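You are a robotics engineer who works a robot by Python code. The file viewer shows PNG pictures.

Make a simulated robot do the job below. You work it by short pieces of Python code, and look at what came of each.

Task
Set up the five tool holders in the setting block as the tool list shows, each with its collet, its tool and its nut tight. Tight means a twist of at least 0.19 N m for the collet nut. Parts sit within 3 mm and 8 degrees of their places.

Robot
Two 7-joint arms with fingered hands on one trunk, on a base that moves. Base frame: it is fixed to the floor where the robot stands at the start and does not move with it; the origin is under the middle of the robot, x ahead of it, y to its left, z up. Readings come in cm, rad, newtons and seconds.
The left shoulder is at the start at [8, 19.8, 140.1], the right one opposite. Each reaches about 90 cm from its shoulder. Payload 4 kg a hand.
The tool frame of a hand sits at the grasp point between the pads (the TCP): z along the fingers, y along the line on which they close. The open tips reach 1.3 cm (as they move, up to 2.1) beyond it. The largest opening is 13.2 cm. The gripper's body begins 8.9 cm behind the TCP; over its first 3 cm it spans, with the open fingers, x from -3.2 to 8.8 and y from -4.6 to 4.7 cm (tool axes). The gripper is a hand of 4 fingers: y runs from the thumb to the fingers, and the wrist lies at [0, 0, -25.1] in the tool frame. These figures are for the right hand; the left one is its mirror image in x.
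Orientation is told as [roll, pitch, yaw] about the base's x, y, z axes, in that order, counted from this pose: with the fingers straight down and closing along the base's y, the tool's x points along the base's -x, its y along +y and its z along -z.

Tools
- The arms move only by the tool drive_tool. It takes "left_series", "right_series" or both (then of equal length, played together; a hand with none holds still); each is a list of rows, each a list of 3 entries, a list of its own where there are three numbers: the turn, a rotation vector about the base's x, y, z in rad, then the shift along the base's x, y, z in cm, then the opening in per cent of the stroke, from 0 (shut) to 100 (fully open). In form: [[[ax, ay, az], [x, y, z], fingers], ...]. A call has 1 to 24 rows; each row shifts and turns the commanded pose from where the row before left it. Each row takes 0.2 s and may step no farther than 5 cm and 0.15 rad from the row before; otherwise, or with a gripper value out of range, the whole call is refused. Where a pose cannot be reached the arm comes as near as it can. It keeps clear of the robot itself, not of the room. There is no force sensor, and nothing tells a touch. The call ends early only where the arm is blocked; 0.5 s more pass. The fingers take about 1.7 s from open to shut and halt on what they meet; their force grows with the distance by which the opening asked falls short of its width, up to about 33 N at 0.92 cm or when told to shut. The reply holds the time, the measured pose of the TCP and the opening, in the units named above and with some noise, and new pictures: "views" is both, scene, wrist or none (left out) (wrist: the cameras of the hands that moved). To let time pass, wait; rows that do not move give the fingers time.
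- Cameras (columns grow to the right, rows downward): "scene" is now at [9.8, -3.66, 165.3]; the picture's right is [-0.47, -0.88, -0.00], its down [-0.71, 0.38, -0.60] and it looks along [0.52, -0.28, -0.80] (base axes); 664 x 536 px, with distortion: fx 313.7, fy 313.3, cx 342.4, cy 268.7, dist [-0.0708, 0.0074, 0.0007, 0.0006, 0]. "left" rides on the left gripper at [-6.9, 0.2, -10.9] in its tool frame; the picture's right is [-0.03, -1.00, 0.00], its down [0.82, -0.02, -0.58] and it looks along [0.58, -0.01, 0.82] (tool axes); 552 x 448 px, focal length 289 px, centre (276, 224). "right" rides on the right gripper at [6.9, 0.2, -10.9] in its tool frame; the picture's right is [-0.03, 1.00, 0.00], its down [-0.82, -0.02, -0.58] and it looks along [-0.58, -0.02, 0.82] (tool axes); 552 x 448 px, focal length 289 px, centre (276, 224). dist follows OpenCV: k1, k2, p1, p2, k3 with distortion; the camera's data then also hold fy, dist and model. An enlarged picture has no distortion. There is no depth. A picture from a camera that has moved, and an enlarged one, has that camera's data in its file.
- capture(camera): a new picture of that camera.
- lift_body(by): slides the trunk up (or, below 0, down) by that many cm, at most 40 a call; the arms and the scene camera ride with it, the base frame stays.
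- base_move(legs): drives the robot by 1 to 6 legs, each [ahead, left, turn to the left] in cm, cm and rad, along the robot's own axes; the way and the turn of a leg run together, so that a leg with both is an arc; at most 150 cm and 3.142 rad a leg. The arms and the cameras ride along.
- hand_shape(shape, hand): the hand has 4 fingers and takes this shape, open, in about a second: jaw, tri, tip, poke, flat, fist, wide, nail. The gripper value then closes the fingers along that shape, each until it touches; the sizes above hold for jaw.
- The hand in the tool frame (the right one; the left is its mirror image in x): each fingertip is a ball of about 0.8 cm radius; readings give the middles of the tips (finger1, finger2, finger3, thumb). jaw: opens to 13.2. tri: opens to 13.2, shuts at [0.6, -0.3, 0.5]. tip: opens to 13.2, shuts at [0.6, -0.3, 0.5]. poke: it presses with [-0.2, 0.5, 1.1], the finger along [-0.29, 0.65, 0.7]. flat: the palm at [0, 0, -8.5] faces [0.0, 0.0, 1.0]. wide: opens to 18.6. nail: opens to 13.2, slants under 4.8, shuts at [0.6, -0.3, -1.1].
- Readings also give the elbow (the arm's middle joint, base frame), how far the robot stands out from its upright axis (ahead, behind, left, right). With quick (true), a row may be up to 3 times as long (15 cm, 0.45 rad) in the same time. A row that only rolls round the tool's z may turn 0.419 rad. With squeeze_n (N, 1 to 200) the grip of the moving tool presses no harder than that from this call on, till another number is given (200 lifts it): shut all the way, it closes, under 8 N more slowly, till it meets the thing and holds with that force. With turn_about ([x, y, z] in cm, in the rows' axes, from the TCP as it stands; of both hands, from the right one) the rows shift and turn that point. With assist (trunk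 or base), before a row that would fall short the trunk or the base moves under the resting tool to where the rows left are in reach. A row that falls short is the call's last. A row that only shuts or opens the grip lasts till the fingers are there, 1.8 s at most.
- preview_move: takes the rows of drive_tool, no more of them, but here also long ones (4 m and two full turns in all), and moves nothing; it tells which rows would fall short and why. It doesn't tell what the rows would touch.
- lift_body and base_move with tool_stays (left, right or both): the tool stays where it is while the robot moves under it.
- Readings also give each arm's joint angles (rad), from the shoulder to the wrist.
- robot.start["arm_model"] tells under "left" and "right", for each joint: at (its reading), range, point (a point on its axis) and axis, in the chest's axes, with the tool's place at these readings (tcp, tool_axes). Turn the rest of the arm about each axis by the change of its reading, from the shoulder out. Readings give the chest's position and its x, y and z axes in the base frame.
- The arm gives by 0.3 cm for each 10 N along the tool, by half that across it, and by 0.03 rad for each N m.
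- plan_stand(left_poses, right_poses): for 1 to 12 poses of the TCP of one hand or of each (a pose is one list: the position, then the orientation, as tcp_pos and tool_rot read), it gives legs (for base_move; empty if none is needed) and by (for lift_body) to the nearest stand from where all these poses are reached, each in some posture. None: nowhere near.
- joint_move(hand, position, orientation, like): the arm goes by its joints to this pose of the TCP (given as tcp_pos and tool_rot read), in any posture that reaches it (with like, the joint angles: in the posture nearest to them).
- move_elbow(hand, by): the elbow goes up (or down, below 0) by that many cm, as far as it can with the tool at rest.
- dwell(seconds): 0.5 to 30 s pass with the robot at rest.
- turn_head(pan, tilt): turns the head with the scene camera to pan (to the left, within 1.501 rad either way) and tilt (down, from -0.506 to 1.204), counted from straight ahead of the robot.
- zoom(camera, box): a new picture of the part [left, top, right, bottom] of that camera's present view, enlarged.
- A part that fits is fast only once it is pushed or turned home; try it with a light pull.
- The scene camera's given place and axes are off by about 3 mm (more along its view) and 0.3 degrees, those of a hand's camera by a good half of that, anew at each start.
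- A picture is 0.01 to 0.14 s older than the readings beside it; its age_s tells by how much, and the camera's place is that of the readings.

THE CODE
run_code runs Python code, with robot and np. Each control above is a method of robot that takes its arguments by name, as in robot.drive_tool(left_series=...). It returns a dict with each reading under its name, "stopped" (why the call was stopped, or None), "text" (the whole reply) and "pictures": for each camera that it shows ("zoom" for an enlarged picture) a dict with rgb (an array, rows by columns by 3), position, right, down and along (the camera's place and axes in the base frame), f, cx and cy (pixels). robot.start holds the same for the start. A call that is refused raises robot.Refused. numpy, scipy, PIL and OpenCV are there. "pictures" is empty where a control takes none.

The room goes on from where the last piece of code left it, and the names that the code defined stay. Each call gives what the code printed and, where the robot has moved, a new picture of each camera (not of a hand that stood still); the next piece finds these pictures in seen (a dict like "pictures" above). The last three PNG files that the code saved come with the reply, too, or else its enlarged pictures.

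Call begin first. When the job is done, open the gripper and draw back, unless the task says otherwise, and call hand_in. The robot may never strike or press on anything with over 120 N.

Request:
begin()

```text
The code runs in /workdir/runs/start0.
time_s: 0.0
left_tcp_pos: [50.99, -1.54, 98.74]
left_tool_rot: [0.0, 0.002, -0.001]
left_grip_width: 13.21
left_shape: jaw
left_fingertips: [[-1.86, 7.38, 0.47], [1.86, 7.42, 0.51], [1.78, -7.41, 0.49], [-1.82, -7.4, 0.46]]
left_joint angles: [-0.459, 0.414, 0.18, 1.466, 1.857, 2.848, -2.396]
left_elbow: [25.32, 11.45, 112.86]
right_tcp_pos: [32.14, -42.22, 98.62]
right_tool_rot: [0.001, 0.003, -0.001]
right_grip_width: 13.18
right_shape: jaw
right_fingertips: [[1.77, 7.41, 0.39], [-1.83, 7.38, 0.48], [-1.82, -7.37, 0.51], [1.81, -7.26, 0.54]]
right_joint angles: [0.752, -0.607, 1.246, 1.346, 2.059, 2.623, -0.264]
right_elbow: [10.23, -22.02, 114.9]
trunk travel left (down, up): [-81.0, 3.0]
robot x, y, heading: [0.09, 0.03, 0.004]
stands out: [60.5, 27.5, 28.7, 50.5]
chest position: [0.31, -0.08, 140.06]
chest axes: [[1.0, 0.0, -0.0018], [0.0, 1.0, 0.001], [0.0018, -0.001, 1.0]]
head pan, tilt: [-0.492, 0.932]
at 0 s; pictures: scene, right, left
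```

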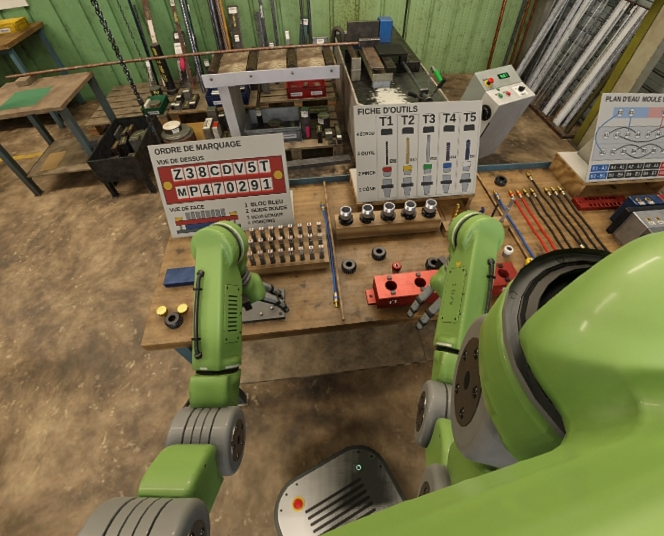

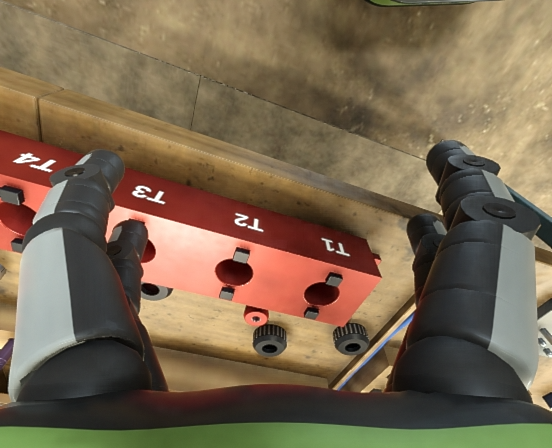

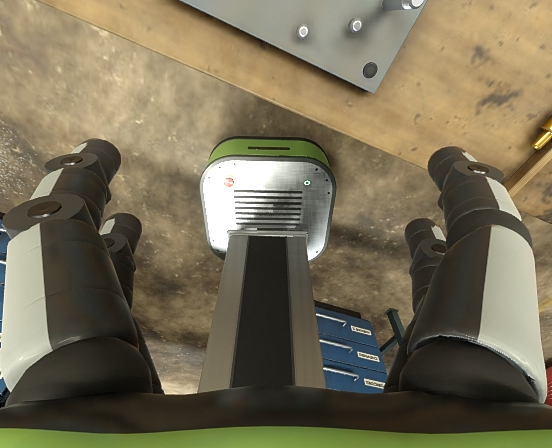

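```python
from PIL import Image
import json
print({k:(v if k!='pictures' else list(v)) for k,v in robot.start.items() if k!='text'})
def save(p,name): Image.fromarray(p['rgb']).save(name)
def z(cam,box,name):
    r=robot.zoom(camera=cam,box=box); p=r['pictures']['zoom']; save(p,name); return p
p1=z('scene',[345,95,490,205],'a.png')
p2=z('scene',[320,190,460,310],'b.png')
p3=z('scene',[400,170,580,320],'c.png')
print({k:v for k,v in p1.items() if k!='rgb'}, p1['rgb'].shape)
```

```text
{'stopped': None, 'time_s': 0.0, 'left_tcp_pos': [50.99, -1.54, 98.74], 'left_tool_rot': [0.0, 0.002, -0.001], 'left_grip_width': 13.21, 'left_shape': 'jaw', 'left_fingertips': [[-1.86, 7.38, 0.47], [1.86, 7.42, 0.51], [1.78, -7.41, 0.49], [-1.82, -7.4, 0.46]], 'left_joint angles': [-0.459, 0.414, 0.18, 1.466, 1.857, 2.848, -2.396], 'left_elbow': [25.32, 11.45, 112.86], 'right_tcp_pos': [32.14, -42.22, 98.62], 'right_tool_rot': [0.001, 0.003, -0.001], 'right_grip_width': 13.18, 'right_shape': 'jaw', 'right_fingertips': [[1.77, 7.41, 0.39], [-1.83, 7.38, 0.48], [-1.82, -7.37, 0.51], [1.81, -7.26, 0.54]], 'right_joint angles': [0.752, -0.607, 1.246, 1.346, 2.059, 2.623, -0.264], 'right_elbow': [10.23, -22.02, 114.9], 'trunk travel left (down, up)': [-81.0, 3.0], 'robot x, y, heading': [0.09, 0.03, 0.004], 'stands out': [60.5, 27.5, 28.7, 50.5], 'chest position': [0.31, -0.08, 140.06], 'chest axes': [[1.0, 0.0, -0.0018], [0.0, 1.0, 0.001], [0.0018, -0.001, 1.0]], 'head pan, tilt': [-0.492, 0.932], 'pictures': ['scene', 'right', 'left'], 'arm_model': {'left': {'at': [-0.45902, 0.41399, 0.17977, 1.46538, 1.85738, 2.84925, -2.39581], 'range': [[-1.8675, 1.8675], [-1.15192, 2.16421], [-0.45379, 1.65806], [0.03491, 2.56563], [-2.86234, 2.86234], [-2.86234, 2.86234], [-3.00197, 3.00197]], 'point':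 [[7.73, 19.91, 10.01], [7.75, 19.9, 0.01], [13.83, 16.89, -15.35], [24.95, 11.39, -27.23], [34.19, 6.83, -25.82], [50.6, -1.28, -16.05], [50.62, -1.3, -23.05]], 'axis': [[-0.0018, 0.001, 1.0], [-0.4431, -0.8965, 0.0001], [-0.4431, -0.8965, 0.0001], [-0.4431, -0.8965, 0.0001], [-0.7909, 0.3908, -0.4709], [-0.6377, 0.5883, 0.4972], [-0.0029, 0.002, 1.0]], 'slides': [False, False, False, False, False, False, False], 'tcp': [50.67, -1.33, -41.18], 'tool_axes': [[-1.0, -0.0004, -0.0029], [-0.0004, 1.0, -0.0019], [0.0029, -0.002, -1.0]]}, 'right': {'at': [0.75154, -0.60807, 1.24651, 1.34547, 2.05931, 2.62271, -0.26337], 'range': [[-1.8675, 1.8675], [-1.15192, 2.16421], [-0.45379, 1.65806], [0.03491, 2.56563], [-2.86234, 2.86234], [-2.86234, 2.86234], [-3.00197, 3.00197]], 'point': [[7.73, -19.6, 10.05], [7.75, -19.61, 0.05], [0.76, -13.07, -13.76], [10.21, -21.89, -25.07], [17.8, -28.98, -24.42], [31.67, -41.95, -16.05], [31.69, -41.96, -23.05]], 'axis': [[0.0018, -0.001, -1.0], [-0.6827, -0.7307, -0.0005], [-0.6827, -0.7307, -0.0005], [-0.6827, -0.7307, -0.0005], [0.6684, -0.6248, 0.4035], [0.8374, -0.2259, -0.4976], [0.0027, -0.0011, -1.0]], 'slides': [False, False, False, False, False, False, False], 'tcp': [31.74, -41.97, -41.19], 'tool_axes': [[-1.0, 0.0, -0.0027], [0.0, 1.0, -0.0011], [0.0027, -0.0011, -1.0]]}}}
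{'position': array([  9.8 ,  -3.66, 165.3 ]), 'right': array([-4.726e-01, -8.813e-01, -1.000e-04]), 'down': array([-0.7082,  0.3799, -0.5951]), 'along': array([ 0.5245, -0.2812, -0.8037]), 'f': 1381.4, 'cx': -11.4, 'cy': 807.4, 'age_s': 0.041} (536, 664, 3)
at 0 s; pictures: a.png, b.png, c.png
```

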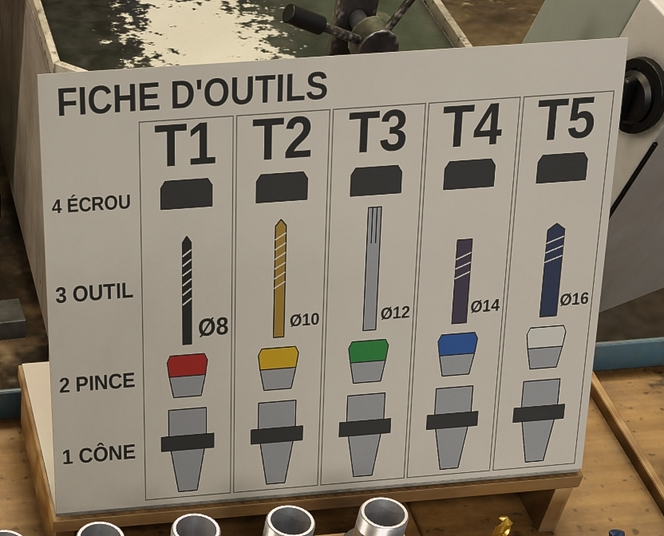

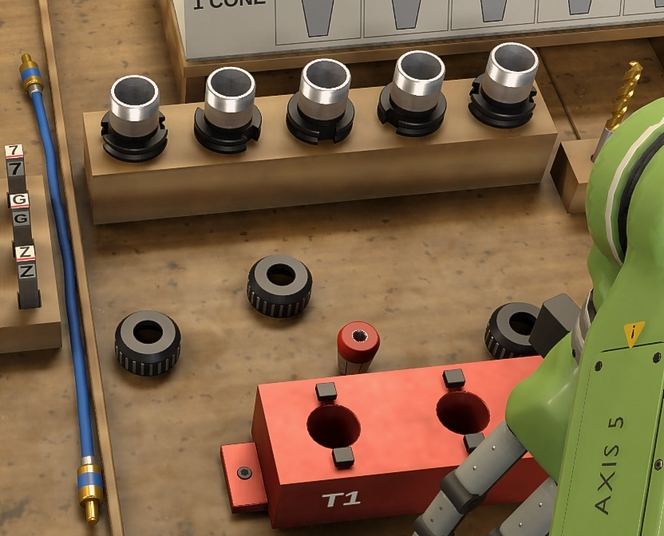

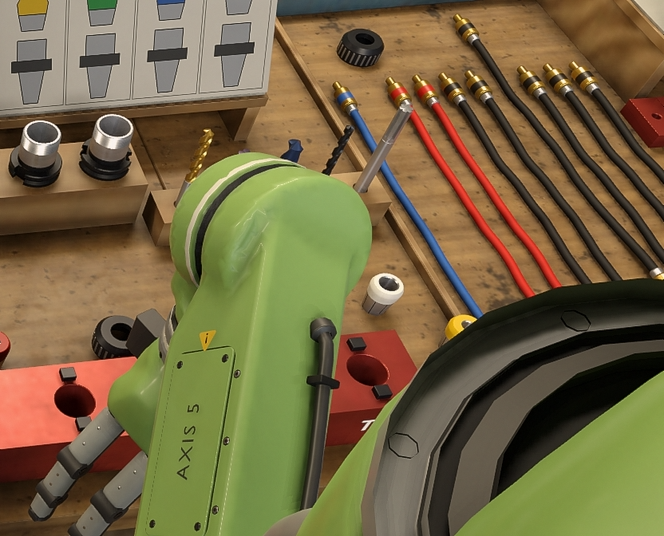

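```python
import cv2
from scipy.spatial.transform import Rotation as Rot
np.set_printoptions(precision=3,suppress=True,linewidth=150)
def ray(p,u,v):
    f=p['f']; fy=p.get('fy',f)
    if p.get('dist') is not None and np.any(np.array(p['dist'])!=0):
        K=np.array([[f,0,p['cx']],[0,fy,p['cy']],[0,0,1.]])
        x,y=cv2.undistortPoints(np.array([[[u,v]]],float),K,np.array(p['dist'],float))[0,0]
    else: x=(u-p['cx'])/f; y=(v-p['cy'])/fy
    d=np.array(p['along'])+x*np.array(p['right'])+y*np.array(p['down'])
    return np.array(p['position'],float), d/np.linalg.norm(d)
def onz(p,u,v,zz):
    o,d=ray(p,u,v); return o+d*(zz-o[2])/d[2]
def tri(*obs):
    A=np.zeros((3,3));b=np.zeros(3);R=[]
    for p,u,v in obs:
        o,d=ray(p,u,v);M=np.eye(3)-np.outer(d,d);A+=M;b+=M@o;R.append((o,M))
    X=np.linalg.solve(A,b)
    return X,np.array([np.linalg.norm(M@(X-o)) for o,M in R])
def proj(p,X):
    X=np.array(X,float)-np.array(p['position']); zc=X@np.array(p['along']); x=X@np.array(p['right'])/zc; y=X@np.array(p['down'])/zc
    if p.get('dist') is not None:
        k1,k2,p1_,p2_,k3=p['dist']; r2=x*x+y*y; s=1+k1*r2+k2*r2*r2+k3*r2**3
        x,y=x*s+2*p1_*x*y+p2_*(r2+2*x*x), y*s+p1_*(r2+2*y*y)+2*p2_*x*y
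    return np.stack([p['cx']+p['f']*x,p['cy']+p.get('fy',p['f'])*y],-1)
S=robot.start['pictures']
for k in S: print(k,{a:b for a,b in S[k].items() if a!='rgb'})
print('nut',tri((p2,147,330),(S['right'],352,346)))
print('nut2',tri((p2,280,273),(S['right'],269,346)))
print('red',tri((p2,359,336),(S['right'],256,319)))
print('T1',tri((p2,334,426),(S['right'],322,293)))
print('T2',tri((p2,463,412),(S['right'],234,272)))
X,_=tri((p2,334,426),(S['right'],322,293))
print('T5',onz(p3,367,371,X[2]))
for uv in [(143,347),(300,329),(420,315)]: print(onz(S['scene'],*uv,X[2]-6))
```

```text
scene {'position': array([  9.8 ,  -3.66, 165.3 ]), 'right': array([-0.473, -0.881, -0.   ]), 'down': array([-0.708,  0.38 , -0.595]), 'along': array([ 0.524, -0.281, -0.804]), 'f': 313.7, 'cx': 342.4, 'cy': 268.7, 'fy': 313.3, 'dist': array([-0.071,  0.007,  0.001,  0.001,  0.   ]), 'model': 'radial', 'age_s': 0.041}
right {'position': array([ 25.34, -41.84, 109.55]), 'right': array([0.025, 1.   , 0.001]), 'down': array([ 0.816, -0.021,  0.578]), 'along': array([ 0.577, -0.014, -0.816]), 'f': 288.6, 'cx': 276.0, 'cy': 224.0, 'age_s': 0.052}
left {'position': array([ 58.04,  -1.32, 109.42]), 'right': array([ 0.027, -1.   , -0.001]), 'down': array([-0.816, -0.023,  0.577]), 'along': array([-0.577, -0.014, -0.817]), 'f': 288.6, 'cx': 276.0, 'cy': 224.0, 'age_s': 0.024}
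nut (array([ 60.577, -32.995,  88.184]), array([0.36, 0.36]))
nut2 (array([ 60.718, -43.968,  87.956]), array([0.455, 0.455]))
red (array([ 52.274, -44.917,  89.83 ]), array([0.301, 0.301]))
T1 (array([ 45.776, -38.34 ,  92.018]), array([0.288, 0.288]))
T2 (array([ 42.701, -46.001,  92.243]), array([0.311, 0.311]))
T5 [ 33.801 -69.966  92.018]
[63.847 29.226 86.018]
[ 48.795 -11.273  86.018]
[ 36.621 -43.111  86.018]
at 0 s; pictures: none, as the robot has not moved
```

```python
def brief(r,keys=('time_s','stopped','right_tcp_pos','right_tool_rot','right_grip_width','right_joint angles','left_tcp_pos','left_tool_rot','left_grip_width','left_joint angles','robot x, y, heading','chest position')):
    print({k:r.get(k) for k in keys if k in r})
rows=[[[0,0,0],[0,0,4],100]]*4
r=robot.drive_tool(left_series=rows,right_series=rows); brief(r); print(r['text'])
r=robot.turn_head(pan=-1.45,tilt=1.1); save(r['pictures']['scene'],'a.png')
r=robot.turn_head(pan=0,tilt=1.2); save(r['pictures']['scene'],'b.png')
r=robot.turn_head(pan=-0.8,tilt=0.9)
```

```text
{'time_s': 1.8, 'stopped': None, 'right_tcp_pos': [32.08, -42.25, 103.03], 'right_tool_rot': [0.001, 0.003, -0.001], 'right_grip_width': 13.18, 'right_joint angles': [0.75, -0.691, 1.482, 1.243, 1.937, 2.763, -0.384], 'left_tcp_pos': [50.76, -1.37, 106.89], 'left_tool_rot': [0.002, 0.003, -0.001], 'left_grip_width': 13.21, 'left_joint angles': [-0.459, 0.115, 1.093, 0.857, 1.827, 2.882, -2.426], 'robot x, y, heading': [0.09, 0.03, 0.004], 'chest position': [0.3, -0.07, 140.07]}
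time_s: 1.8
left_tcp_pos: [50.76, -1.37, 106.89]
left_tool_rot: [0.002, 0.003, -0.001]
left_grip_width: 13.21
left_shape: jaw
left_fingertips: [[-1.86, 7.38, 0.47], [1.86, 7.42, 0.51], [1.78, -7.41, 0.49], [-1.82, -7.4, 0.46]]
left_joint angles: [-0.459, 0.115, 1.093, 0.857, 1.827, 2.882, -2.426]
left_elbow: [24.84, 11.18, 120.92]
right_tcp_pos: [32.08, -42.25, 103.03]
right_tool_rot: [0.001, 0.003, -0.001]
right_grip_width: 13.18
right_shape: jaw
right_fingertips: [[1.77, 7.41, 0.39], [-1.83, 7.38, 0.48], [-1.82, -7.37, 0.51], [1.81, -7.26, 0.54]]
right_joint angles: [0.75, -0.691, 1.482, 1.243, 1.937, 2.763, -0.384]
right_elbow: [10.86, -22.37, 117.96]
right hand out of reach, approached as far as the arm can: row 2 (row 2: the arm would meet the robot's body; short by 3.7 cm and 0.0 rad)
left joints allow a turn about the tool's z of: [1.047, -5.411]
right joints allow a turn about the tool's z of: [3.491, 0.0]
trunk travel left (down, up): [-81.0, 3.0]
robot x, y, heading: [0.09, 0.03, 0.004]
stands out: [60.2, 27.5, 28.7, 50.4]
chest position: [0.3, -0.07, 140.07]
chest axes: [[1.0, 0.0, -0.0017], [0.0, 1.0, 0.001], [0.0017, -0.001, 1.0]]
head pan, tilt: [-0.492, 0.932]
at 7 s; pictures: scene, right, left, a.png, b.png
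```

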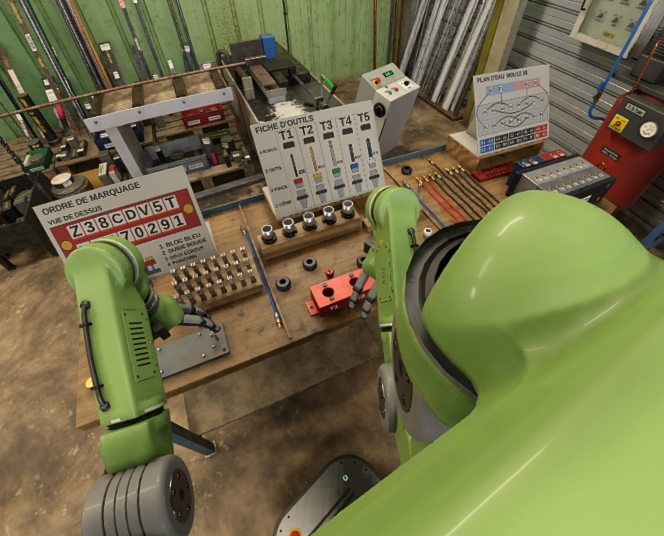

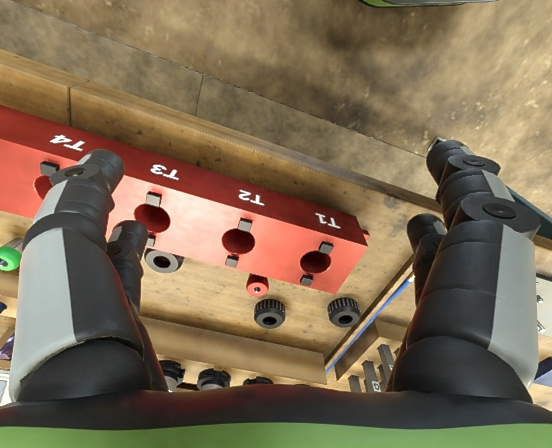

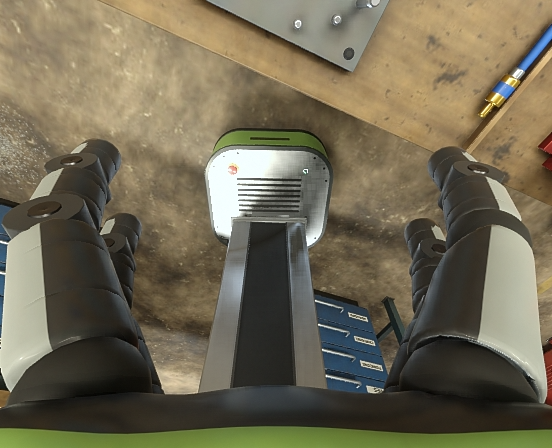

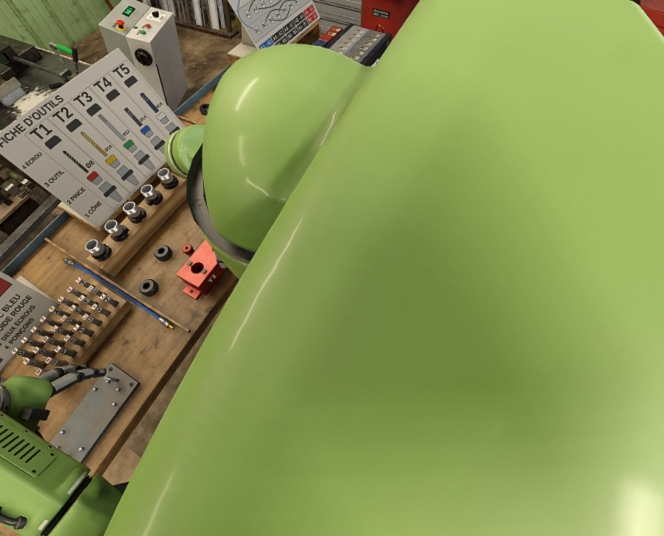

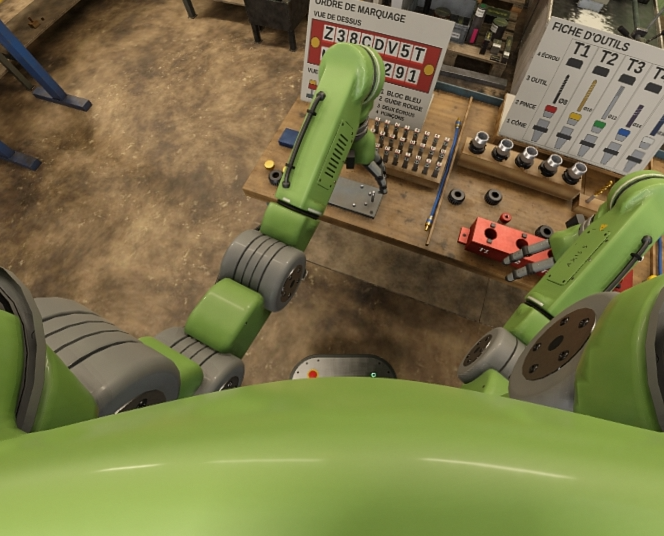

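```python
AM=robot.start['arm_model']
R0=np.array([[-1,0,0],[0,1,0],[0,0,-1.]])
def rpy2R(rpy): return Rot.from_euler('xyz',rpy).as_matrix()@R0
def R2rpy(R): return Rot.from_matrix(R@R0.T).as_euler('xyz')
def fk(h,q,pts=False):
    m=AM[h]; R=np.eye(3); t=np.zeros(3); P=[]
    for i in range(7):
        a=np.array(m['axis'][i]); a=a/np.linalg.norm(a); p=np.array(m['point'][i])
        P.append(R@p+t)
        Ri=Rot.from_rotvec(a*(q[i]-m['at'][i])).as_matrix()
        t=t+R@(p-Ri@p); R=R@Ri
    T=R@np.array(m['tcp'])+t; Rt=R@np.array(m['tool_axes']).T
    return (T,Rt,np.array(P)) if pts else (T,Rt)
print(fk('right',r['right_joint angles']), r['right_tcp_pos'])
from scipy.optimize import least_squares
def ik(h,T,Rt,q0,free_roll=False):
    lo,hi=np.array(AM[h]['range']).T
    def f(q):
        t,R=fk(h,q)
        e=Rot.from_matrix(R@Rt.T).as_rotvec()*30 if not free_roll else np.cross(R[:,2],Rt[:,2])*30
        return np.r_[t-T,e,0.01*(q-q0)]
    s=least_squares(f,np.clip(q0,lo+.03,hi-.03),bounds=(lo+.02,hi-.02))
    return s.x,np.linalg.norm(s.fun[:6])
q0=np.array(r['right_joint angles'])
for d in (30,35,40,45,50,55,60,65,70):
    out=[]
    for zz in (87,95,105,110,115,120):
        q,e=ik('right',np.array([8+d,-19.6,zz-140.]),R0,q0,True); out.append(round(e,1))
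    print(d,out,q)
for dx in (10,20,30):
    rr=robot.preview_move(right_series=[[[0,0,0],[dx,10,0],100],[[0,0,0],[0,0,5],100],[[0,0,0],[0,0,5],100],[[0,0,0],[0,0,5],100]]); print(dx,rr['text'])
```

```text
(array([ 31.757, -41.873, -36.794]), array([[-1.   ,  0.001,  0.003],
       [ 0.001,  1.   ,  0.001],
       [-0.003,  0.001, -1.   ]])) [32.08, -42.25, 103.02]
30 [np.float64(0.0), np.float64(0.0), np.float64(0.0), np.float64(3.2), np.float64(6.7), np.float64(10.2)] [-0.001 -1.017  1.638  1.685  1.865  2.842 -2.982]
35 [np.float64(0.0), np.float64(0.0), np.float64(0.0), np.float64(2.6), np.float64(6.2), np.float64(9.7)] [-0.    -0.622  1.638  1.261  1.865  2.842 -1.365]
40 [np.float64(0.0), np.float64(0.0), np.float64(0.0), np.float64(0.7), np.float64(4.2), np.float64(7.4)] [-0.     0.048  1.638  0.412  1.865  2.842  2.982]
45 [np.float64(0.0), np.float64(0.0), np.float64(0.0), np.float64(0.0), np.float64(0.6), np.float64(2.8)] [-0.     0.312  1.638  0.089  1.865  2.842  2.982]
50 [np.float64(0.0), np.float64(0.0), np.float64(0.0), np.float64(0.0), np.float64(0.0), np.float64(0.0)] [ 0.     0.436  1.492  0.127  1.865  2.842 -0.384]
55 [np.float64(0.0), np.float64(0.0), np.float64(0.0), np.float64(0.0), np.float64(0.0), np.float64(0.0)] [ 0.     0.7    1.07   0.284  1.865  2.842 -0.383]
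60 [np.float64(1.3), np.float64(0.0), np.float64(0.0), np.float64(0.0), np.float64(0.0), np.float64(0.0)] [ 0.     1.03   0.546  0.44   1.979  2.717 -0.382]
65 [np.float64(5.0), np.float64(2.7), np.float64(1.0), np.float64(0.5), np.float64(0.4), np.float64(0.6)] [ 0.     1.647 -0.212  0.329  2.374  2.186  2.216]
70 [np.float64(8.7), np.float64(6.5), np.float64(4.8), np.float64(4.4), np.float64(4.2), np.float64(4.4)] [ 0.     1.642 -0.212  0.329  2.453  2.051  2.358]
10 right hand would fall short: row 2, 3, 4 (row 2: joint 3, 6 at its end (1 is at the shoulder); short by 0.7 cm and 0.0 rad; no clear posture reaches the last pose from here; it does with the base -14.1 cm ahead and 14.1 to the left; it does with the tool turned by [0.0, -0.524, 0.0] rad about the base axes; with assist the robot looks for a place from which the rows are in reach)
right fingertips at the last pose, as now bent (base frame): [[40.2, -24.8, 117.6], [43.8, -24.8, 117.6], [43.8, -39.6, 117.6], [40.2, -39.6, 117.6]]
20 right hand would fall short: row 4 (row 4: joint 3, 6 at its end (1 is at the shoulder); short by 2.9 cm and 0.0 rad; no clear posture reaches the last pose from here; it does with the base 0.0 cm ahead and 10.0 to the left; it does with the tool turned by [0.0, -0.262, 0.0] rad about the base axes; with assist the robot looks for a place from which the rows are in reach)
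right fingertips at the last pose, as now bent (base frame): [[50.2, -24.8, 117.6], [53.8, -24.8, 117.6], [53.8, -39.6, 117.6], [50.2, -39.6, 117.6]]
30 every row is in reach
right fingertips at the last pose, as now bent (base frame): [[60.2, -24.8, 117.6], [63.8, -24.8, 117.6], [63.8, -39.6, 117.6], [60.2, -39.6, 117.6]]
at 7 s; pictures: scene
```

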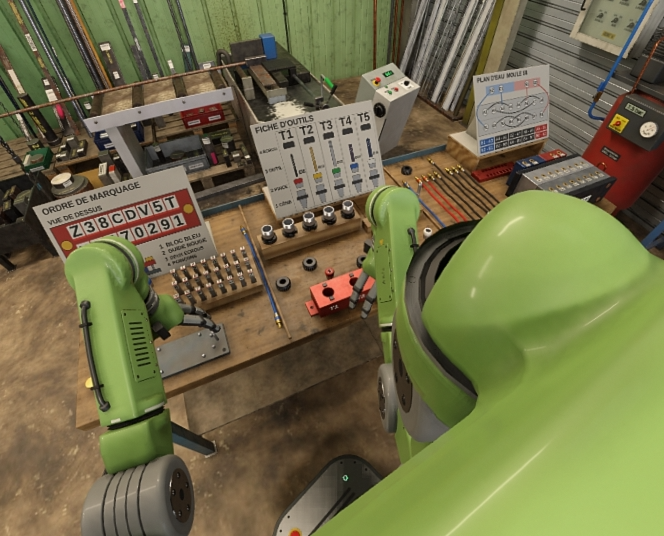

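```python
TH=-0.362
Rb=Rot.from_euler('z',TH).as_matrix()
def W(b): return Rb@np.array(b,float)      # bench -> world
def B(w): return Rb.T@np.array(w,float)    # world -> bench
last=r
GR={'left':100,'right':100}
def upd(r):
    global last
    if 'right_tcp_pos' in r: last=r
    return r
def pose(h): return np.array(last[h+'_tcp_pos']),rpy2R(last[h+'_tool_rot'])
def extra(r):
    L=[l for l in r['text'].split('\n') if not any(l.startswith(k) for k in ('time_s','left_','right_','trunk travel','robot x','stands out','chest','head pan','left joints allow','right joints allow'))]
    if L or r.get('stopped'): print('!!',r.get('stopped'),L)
def drive(h,rows,views='none',**kw):
    out=None
    for i in range(0,len(rows),24):
        a={h+'_series':rows[i:i+24]}
        if views!='none' and i+24>=len(rows): a['views']=views
        out=upd(robot.drive_tool(**a,**kw)); extra(out)
        if out.get('stopped') or 'out of reach' in out['text']: break
    GR[h]=rows[-1][2]
    return out
def mkrows(dp,dr,g,step=4.0,rstep=0.12):
    n=int(max(1,np.ceil(np.linalg.norm(dp)/step),np.ceil(np.linalg.norm(dr)/rstep)))
    return [[[float(x) for x in np.array(dr)/n],[float(x) for x in np.array(dp)/n],float(g)] for _ in range(n)]
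def go(h,P=None,R=None,g=None,step=4.0,rstep=0.12,**kw):
    p,Rc=pose(h); g=GR[h] if g is None else g
    dp=np.zeros(3) if P is None else np.array(P)-p
    dr=np.zeros(3) if R is None else Rot.from_matrix(R@Rc.T).as_rotvec()
    return drive(h,mkrows(dp,dr,g,step,rstep),**kw)
def st(h='right'):
    p,R=pose(h); print(h,'t',last['time_s'],'B',B(p),'rpyB',R2rpy(Rb.T@R),'w',last[h+'_grip_width'],'q',last[h+'_joint angles'])
go('left',[48,35,107]); st('left')
r=upd(robot.base_move(legs=[[0,0,TH],[5,-32,0]])); extra(r); brief(r)
r=upd(robot.turn_head(pan=0,tilt=0.9))
```

```text
left t 10.0 B [ 32.575  49.772 106.89 ] rpyB [0.    0.003 0.361] w 13.21 q [0.363, -0.239, 1.51, 0.691, 2.1, 2.573, -2.976]
{'time_s': 13.6, 'stopped': None, 'right_tcp_pos': [9.07, -81.49, 103.05], 'right_tool_rot': [-0.002, 0.003, -0.36], 'right_grip_width': 13.18, 'right_joint angles': [0.75, -0.637, 1.353, 1.316, 1.939, 2.761, -0.382], 'left_tcp_pos': [51.06, -15.18, 106.78], 'left_tool_rot': [-0.001, 0.001, -0.358], 'left_grip_width': 13.21, 'left_joint angles': [0.363, -0.241, 1.51, 0.693, 2.1, 2.573, -2.974], 'robot x, y, heading': [-6.31, -31.14, -0.357], 'chest position': [-6.09, -31.07, 141.52]}
at 15 s; pictures: scene, right, left
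```

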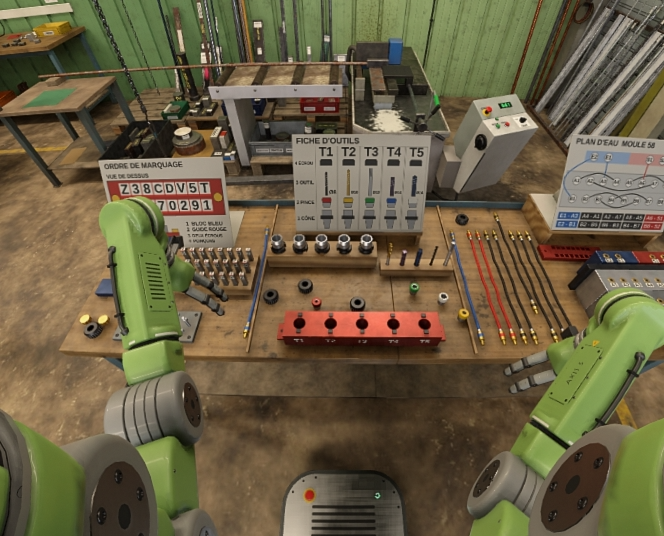

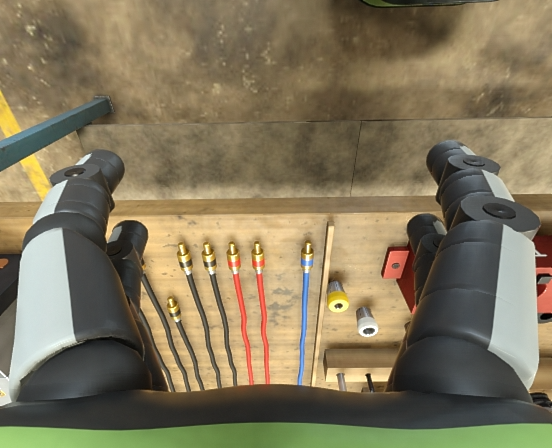

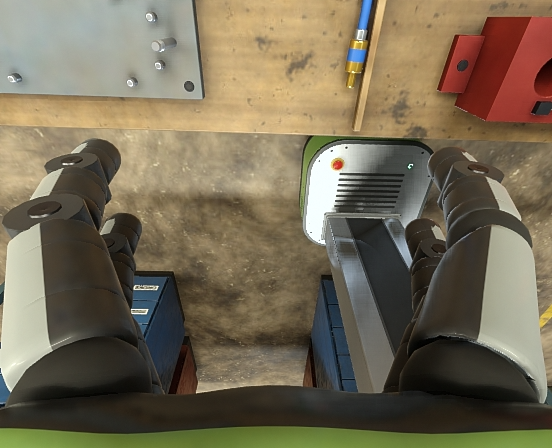

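```python
sA=seen['scene']
a1=z('scene',[255,225,385,330],'a.png')
a2=z('scene',[365,200,505,335],'b.png')
a3=z('scene',[40,220,260,370],'c.png')
```

```text
at 15 s; pictures: a.png, b.png, c.png
```

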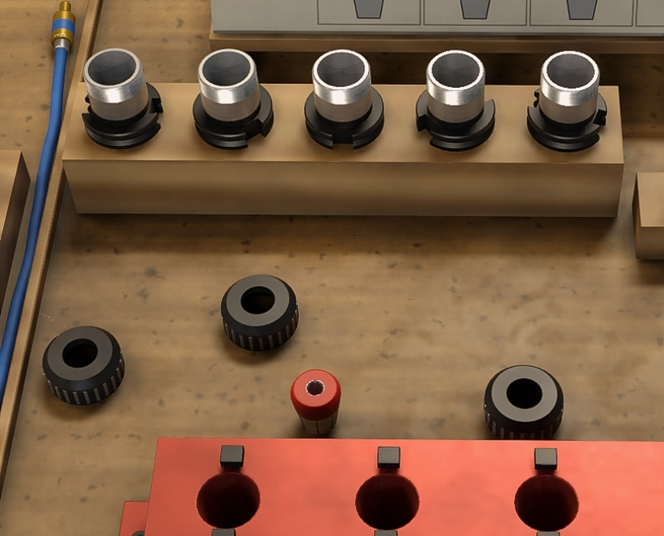

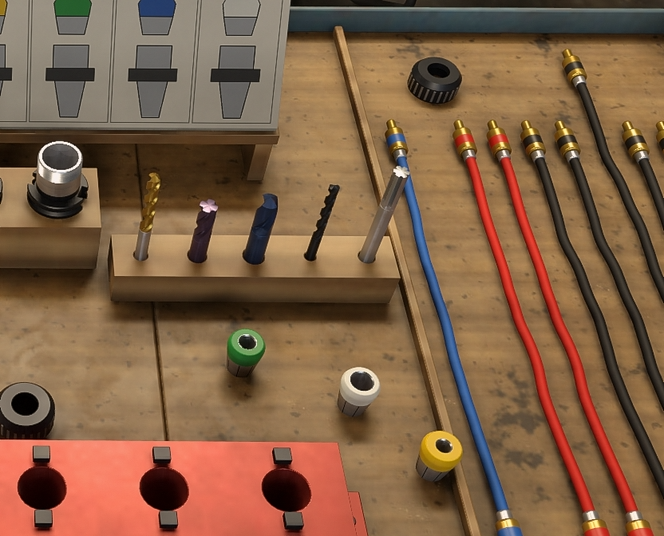

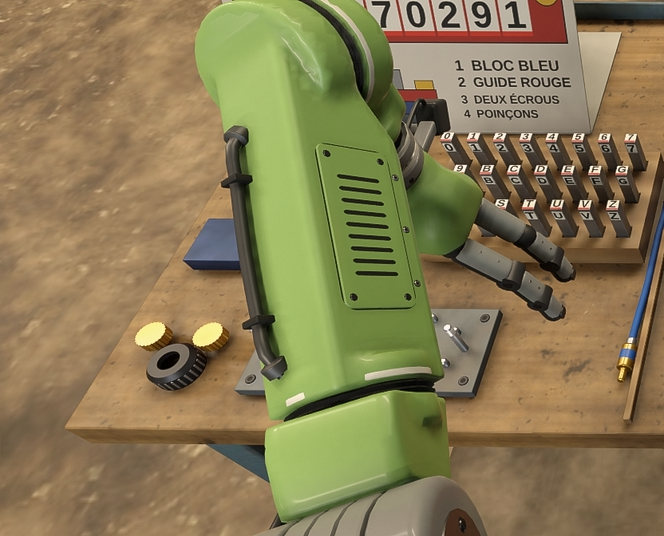

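```python
r=upd(robot.turn_head(pan=-0.6,tilt=0.75)); save(r['pictures']['scene'],'a.png')
b1=z('scene',[330,120,560,330],'b.png')
b2=z('scene',[230,130,430,300],'c.png')
```

```text
at 17 s; pictures: scene, a.png, b.png, c.png
```

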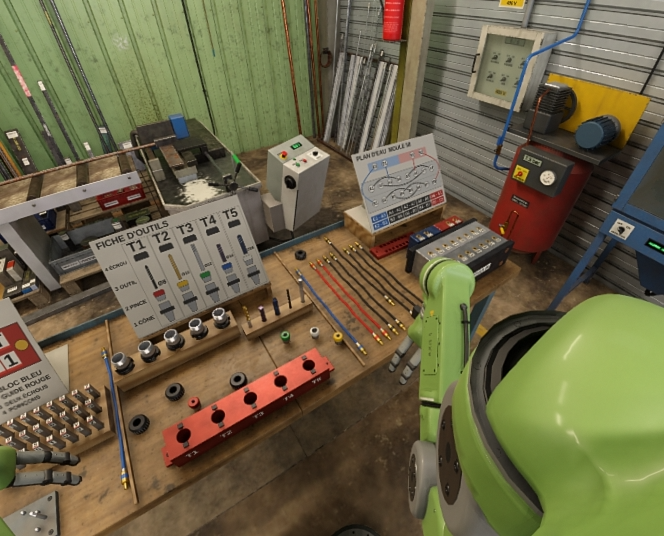

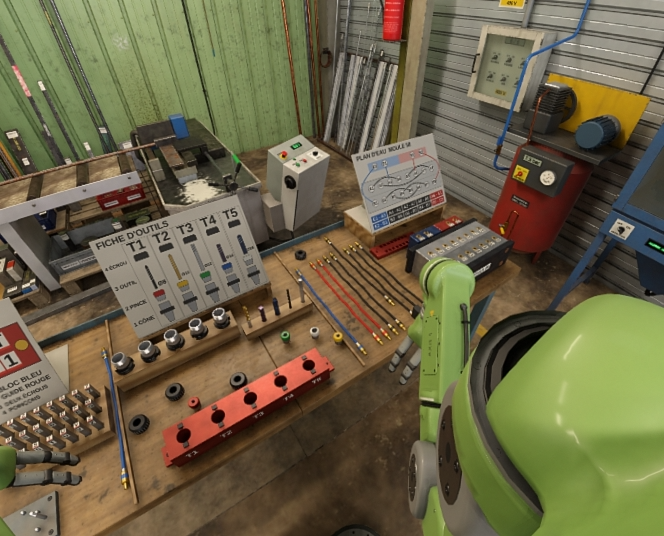

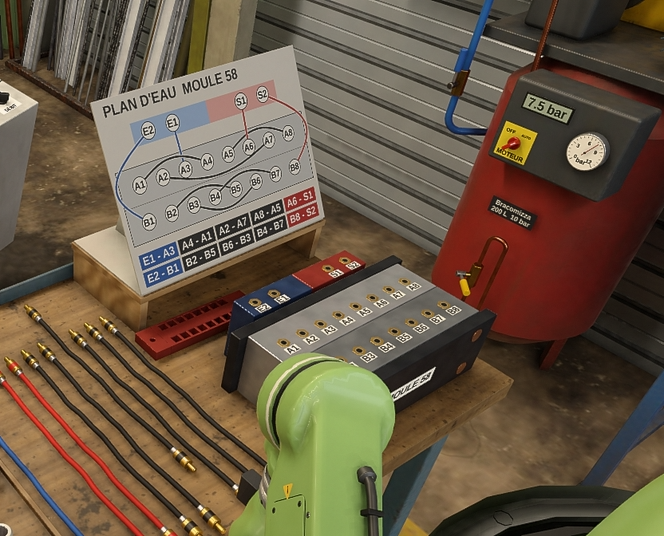

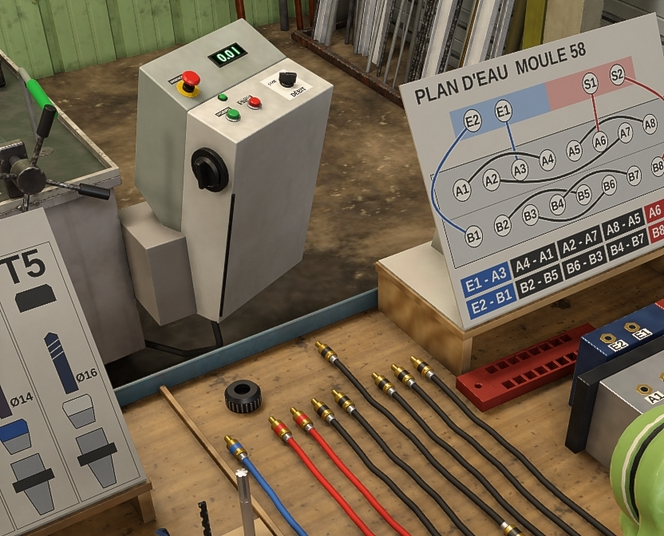

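```python
go('left',W([25,32,106])); st('left')
r=upd(robot.turn_head(pan=0.45,tilt=0.8)); save(r['pictures']['scene'],'a.png')
b1=z('scene',[150,150,400,360],'b.png')
```

```text
!! None ['left hand out of reach, approached as far as the arm can: row 2 (row 2: joint 3, 7 at its end (1 is at the shoulder); short by 2.4 cm and 0.0 rad)']
left t 17.4 B [ 49.754   7.004 106.7  ] rpyB [-0.003 -0.001  0.002] w 13.21 q [0.471, -0.361, 1.641, 0.653, 2.154, 2.506, -3.03]
at 19 s; pictures: scene, left, a.png, b.png
```

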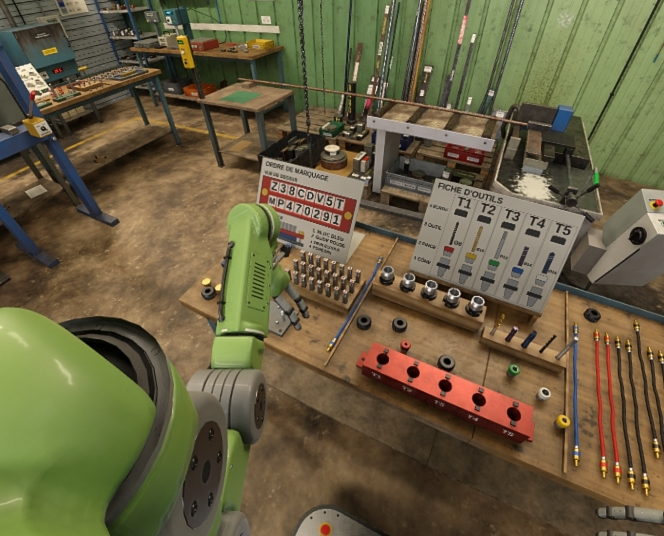

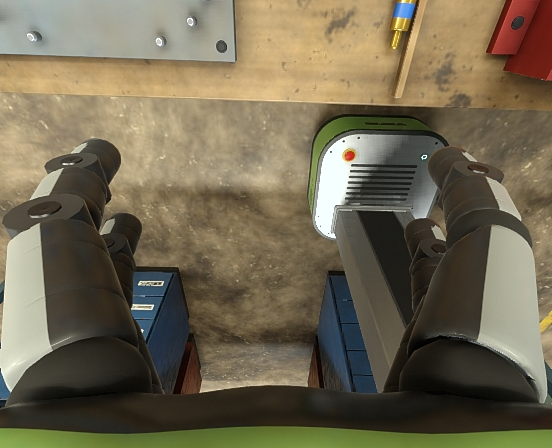

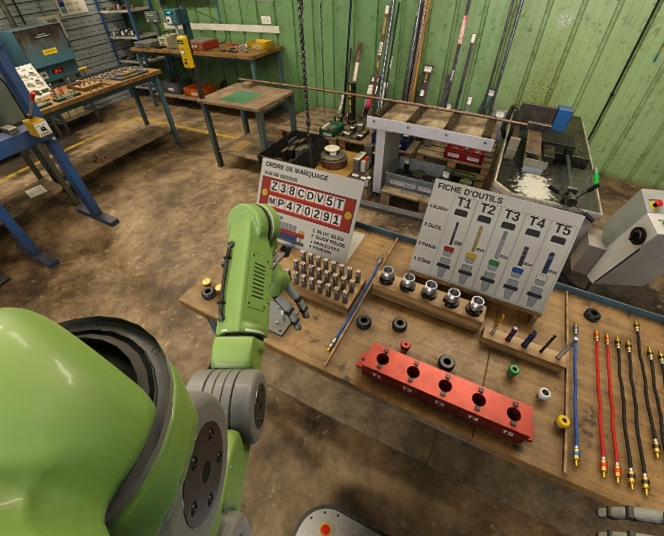

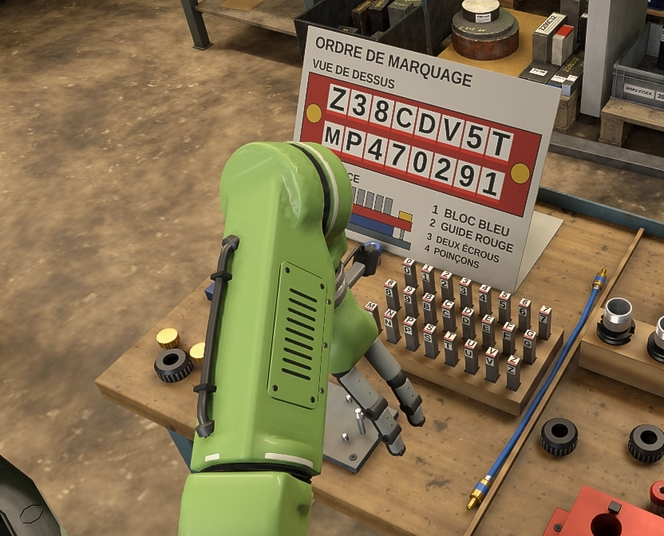

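```python
def shoulder(h):
    c=np.array(last['chest position']); A=np.array(last['chest axes']).T
    return c+A@np.array(AM[h]['point'][1])
def swing(h,ang,dz=0,dr=0):
    p,R=pose(h); s=shoulder(h); n=int(np.ceil(abs(ang)/0.07)); rows=[]; prev=p
    for i in range(1,n+1):
        v=p-s; rr=np.hypot(v[0],v[1]); v=v*np.array([1+dr*i/n/rr]*2+[1])
        q=s+Rot.from_euler('z',ang*i/n).apply(v)+[0,0,dz*i/n]
        rows.append([[0,0,ang/n],list(map(float,q-prev)),GR[h]]); prev=q
    return drive(h,rows)
swing('left',0.8,dr=6); st('left')
b1=z('scene',[180,190,380,350],'b.png')
```

```text
left t 22.0 B [ 27.097  33.711 106.66 ] rpyB [0.002 0.005 0.803] w 13.21 q [1.271, -0.003, 1.417, 0.456, 2.241, 2.384, -2.941]
at 22 s; pictures: scene, left, b.png
```

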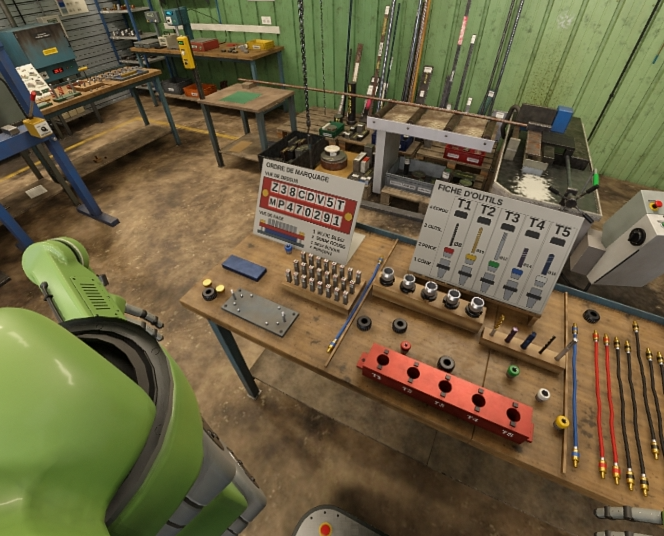

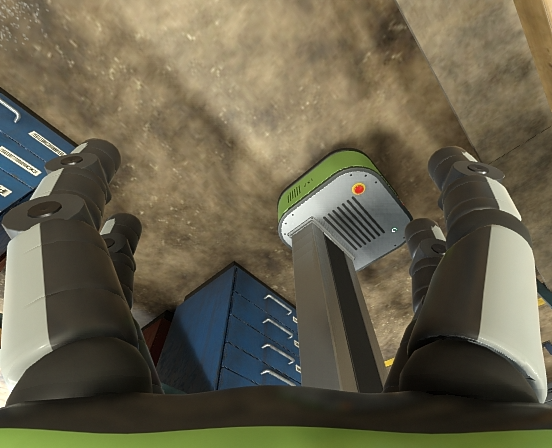

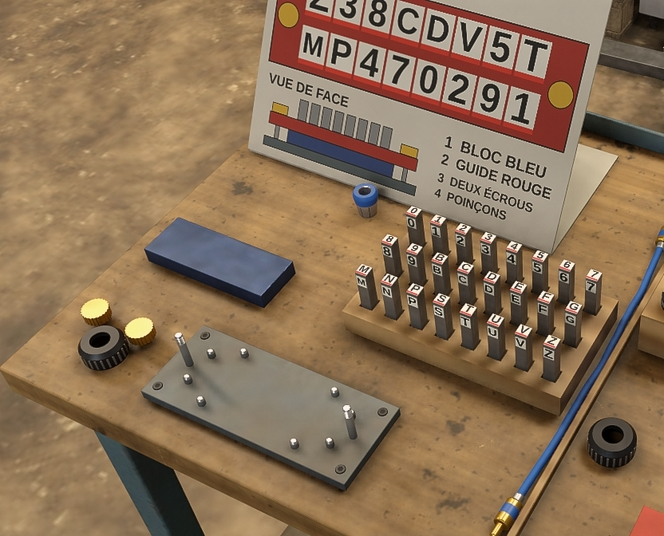

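```python
bL=b1
def tb(n,*o):
    X,e=tri(*o); print(n,B(X),e); return X
for i,(u,v) in enumerate(zip([(134,92),(230,83),(325,75),(420,67),(513,59)],[(113,68),(227,69),(341,70),(456,71),(571,71)])): tb('holder%d'%i,(p2,*u),(a1,*v))
tb('nutA',(p2,147,331),(a1,80,352)); tb('nutB',(p2,280,272),(a1,258,298)); tb('red',(p2,359,335),(a1,315,388))
tb('T1',(p2,334,426),(a1,228,500)); tb('T2',(p2,463,412),(a1,387,501)); tb('T5',(p3,367,371),(a2,287,490))
tb('white',(p3,388,284),(a2,362,381)); tb('nutfar',(p3,361,42),(a2,438,70)); tb('reamer',(p3,406,106),(a2,402,172)); tb('d8',(p3,350,126),(a2,336,185)); tb('d10',(p3,208,130),(a2,155,173)); tb('d16',(p3,296,141),(a2,271,195))
tb('rackcorner',(p2,94,223),(a1,78,213)); tb('racktop',(p2,85,172),(a1,63,158))
for n,p,u,v,zz in [('nutC',a1,524,393,87.5),('green',a2,247,342,89),('yellow',a2,443,445,89),('blue',bL,365,191,89),('nutL',bL,102,339,87.5),('brass1',bL,95,310,87),('brass2',bL,140,330,87),('signL',bL,248,152,85),('signR',bL,555,255,85)]:
    print(n,B(onz(p,u,v,zz)))
```

```text
holder0 [ 83.815 -10.652  96.624] [0.006 0.006]
holder1 [ 83.762 -17.652  96.661] [0.036 0.036]
holder2 [ 83.712 -24.644  96.651] [0.034 0.034]
holder3 [ 83.622 -31.691  96.68 ] [0.03 0.03]
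holder4 [ 83.732 -38.746  96.563] [0.008 0.008]
nutA [68.212 -9.493 88.745] [0.023 0.023]
nutB [ 72.133 -19.726  88.857] [0.053 0.053]
red [ 64.956 -23.658  90.063] [0.052 0.052]
T1 [ 56.482 -19.69   92.351] [0.014 0.014]
T2 [ 56.474 -28.081  92.325] [0.017 0.017]
T5 [ 56.332 -53.369  92.149] [0.022 0.022]
white [ 66.698 -61.099  90.087] [0.012 0.012]
nutfar [103.42  -76.189  87.935] [0.109 0.109]
reamer [ 78.734 -63.819 100.418] [0.139 0.139]
d8 [ 79.067 -59.439  98.413] [0.013 0.013]
d10 [ 79.202 -45.505  99.481] [0.034 0.034]
d16 [ 79.166 -54.757  97.089] [0.025 0.025]
rackcorner [80.354 -7.214 86.805] [0.073 0.073]
racktop [81.678 -6.79  90.888] [0.177 0.177]
nutC [ 66.222 -35.752  87.5  ]
green [ 71.006 -53.227  89.   ]
yellow [ 61.801 -66.371  89.   ]
blue [86.691 29.759 89.   ]
nutL [56.734 42.736 87.5  ]
brass1 [59.75  46.694 87.   ]
brass2 [59.675 40.463 87.   ]
signL [90.034 50.167 85.   ]
signR [90.518  6.966 85.   ]
at 22 s; pictures: none, as the robot has not moved
```

```python
def RY(yaw): return Rot.from_euler('z',yaw+TH).as_matrix()@R0
def base_to(f,l,**kw):
    x,y,hd=last['robot x, y, heading']; d=Rot.from_euler('z',-hd).apply(W([f,l,0])-[x,y,0])
    r=upd(robot.base_move(legs=[[float(d[0]),float(d[1]),0.0]],**kw)); extra(r); x,y,hd=r['robot x, y, heading']; print('base',B([x,y,0]),hd-TH,r['chest position'][2])
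    return r
go('right',W([46,-62,103])); st()
r=upd(robot.hand_shape(shape='tri',hand='right')); print('tri',r['right_fingertips'],r['right_grip_width'])
for g in (30,15,0):
    r=drive('right',[[[0,0,0],[0,0,0],g]]); print(g,r['right_fingertips'],r['right_grip_width'])
save(robot.capture(camera='right')['pictures']['right'],'a.png')
r=upd(robot.hand_shape(shape='tip',hand='right')); print('tip',r['right_fingertips'],r['right_grip_width'])
for g in (30,15,0):
    r=drive('right',[[[0,0,0],[0,0,0],g]]); print(g,r['right_fingertips'],r['right_grip_width'])
save(robot.capture(camera='right')['pictures']['right'],'b.png')
r=upd(robot.hand_shape(shape='jaw',hand='right')); print('jaw',r['right_fingertips'],r['right_grip_width'])
for g in (30,15,0):
    r=drive('right',[[[0,0,0],[0,0,0],g]]); print(g,r['right_fingertips'],r['right_grip_width'])
```

```text
right t 23.3 B [ 46.201 -61.857 103.12 ] rpyB [-0.004  0.004  0.001] w 13.18 q [0.321, -0.494, 1.222, 1.326, 1.854, 2.848, -0.035]
tri [[1.77, 7.41, 0.39], [-1.83, 7.38, 0.48], [-1.82, -7.37, 0.51], [1.81, -7.26, 0.54]] 13.18
30 [[1.82, 2.82, 0.54], [-1.88, 2.83, 0.43], [-1.84, -2.78, 0.51], [1.83, -2.82, 0.53]] 3.9
15 [[1.75, 1.48, 0.36], [-1.79, 1.38, 0.47], [-1.81, -1.46, 0.36], [1.79, -1.66, 0.42]] 1.83
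0 [[1.83, 0.71, 0.46], [-1.76, 0.51, 0.39], [-1.75, -0.49, 0.37], [1.87, -0.43, 0.55]] 0.0
tip [[1.85, 6.68, 0.82], [-1.83, 6.68, 0.9], [-1.78, -6.64, 0.79], [1.85, -7.04, 0.62]] 12.24
30 [[1.82, 2.57, 0.5], [-1.86, 2.67, 0.51], [-1.88, -2.54, 0.49], [1.79, -2.87, 0.54]] 3.85
15 [[1.78, 1.73, 0.5], [-1.81, 1.75, 0.52], [-1.85, -1.72, 0.52], [1.8, -1.82, 0.48]] 2.03
0 [[1.76, 0.44, 0.46], [-1.79, 0.38, 0.54], [-1.84, -0.51, 0.48], [1.76, -0.38, 0.36]] 0.01
jaw [[1.83, 6.89, 0.67], [-1.9, 6.88, 0.8], [-1.81, -6.94, 0.76], [1.8, -6.88, 0.63]] 12.27
30 [[1.78, 2.55, 0.48], [-1.75, 2.59, 0.5], [-1.82, -2.6, 0.47], [1.82, -2.74, 0.51]] 3.81
15 [[1.79, 0.9, 0.18], [-1.81, 0.93, 0.21], [-1.82, -0.99, 0.16], [1.8, -1.19, 0.3]] 1.68
0 [[1.85, 0.44, 0.42], [-1.75, 0.35, 0.52], [-1.75, -0.47, 0.43], [1.85, -0.48, 0.37]] 0.0
at 42 s; pictures: scene, right, a.png, b.png
```

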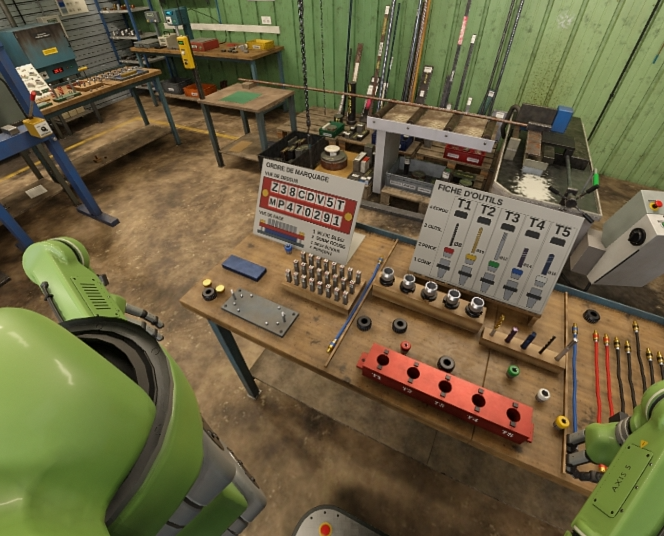

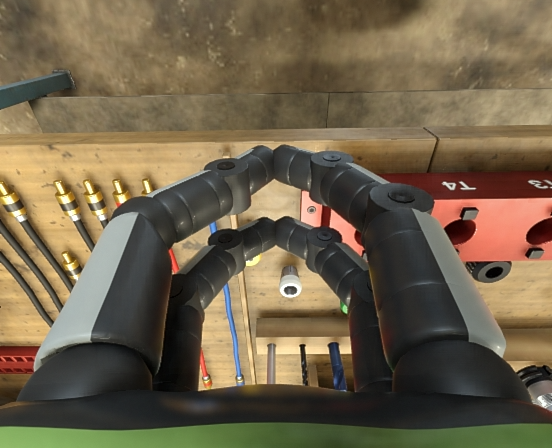

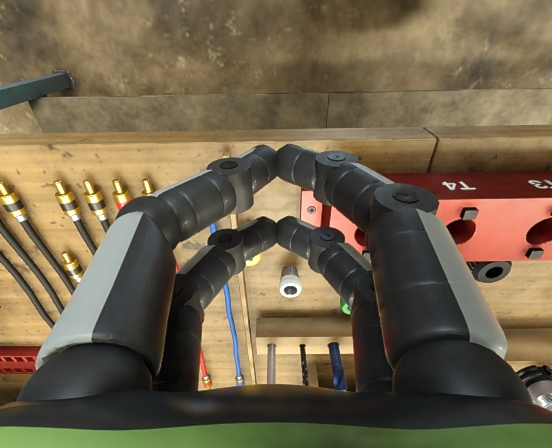

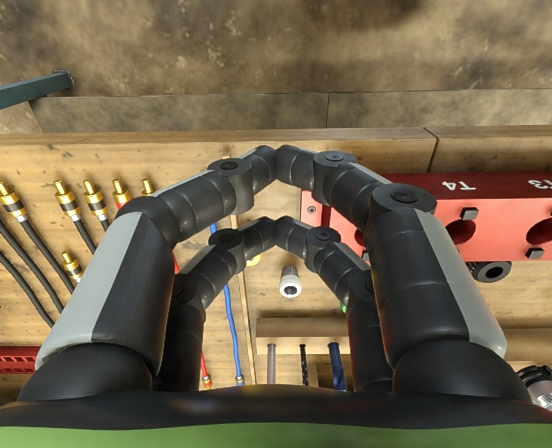

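```python
drive('right',[[[0,0,0],[0,0,0],100]])
base_to(13,-12)
r=upd(robot.turn_head(pan=-0.3,tilt=0.95))
go('right',W([62,-32,104]),RY(0)); st()
go('right',W([68,-32,107]),RY(0)); st()
r=robot.capture(camera='right'); print([k for k in r if k!='pictures']); print(r['text'])
```

```text
base [ 12.981 -12.311   0.   ] 0.0020000000000000018 142.1
right t 48.1 B [ 62.131 -31.808 104.1  ] rpyB [-0.001  0.004  0.002] w 13.14 q [0.005, -0.197, 1.1, 1.161, 1.827, 2.88, 0.251]
right t 49.6 B [ 67.828 -32.11  106.93 ] rpyB [-0.003 -0.001 -0.005] w 13.14 q [0.007, 0.066, 1.025, 0.977, 1.833, 2.875, 0.264]
['stopped', 'text', 'taken']
taken
at 50 s; pictures: scene, right, left
```

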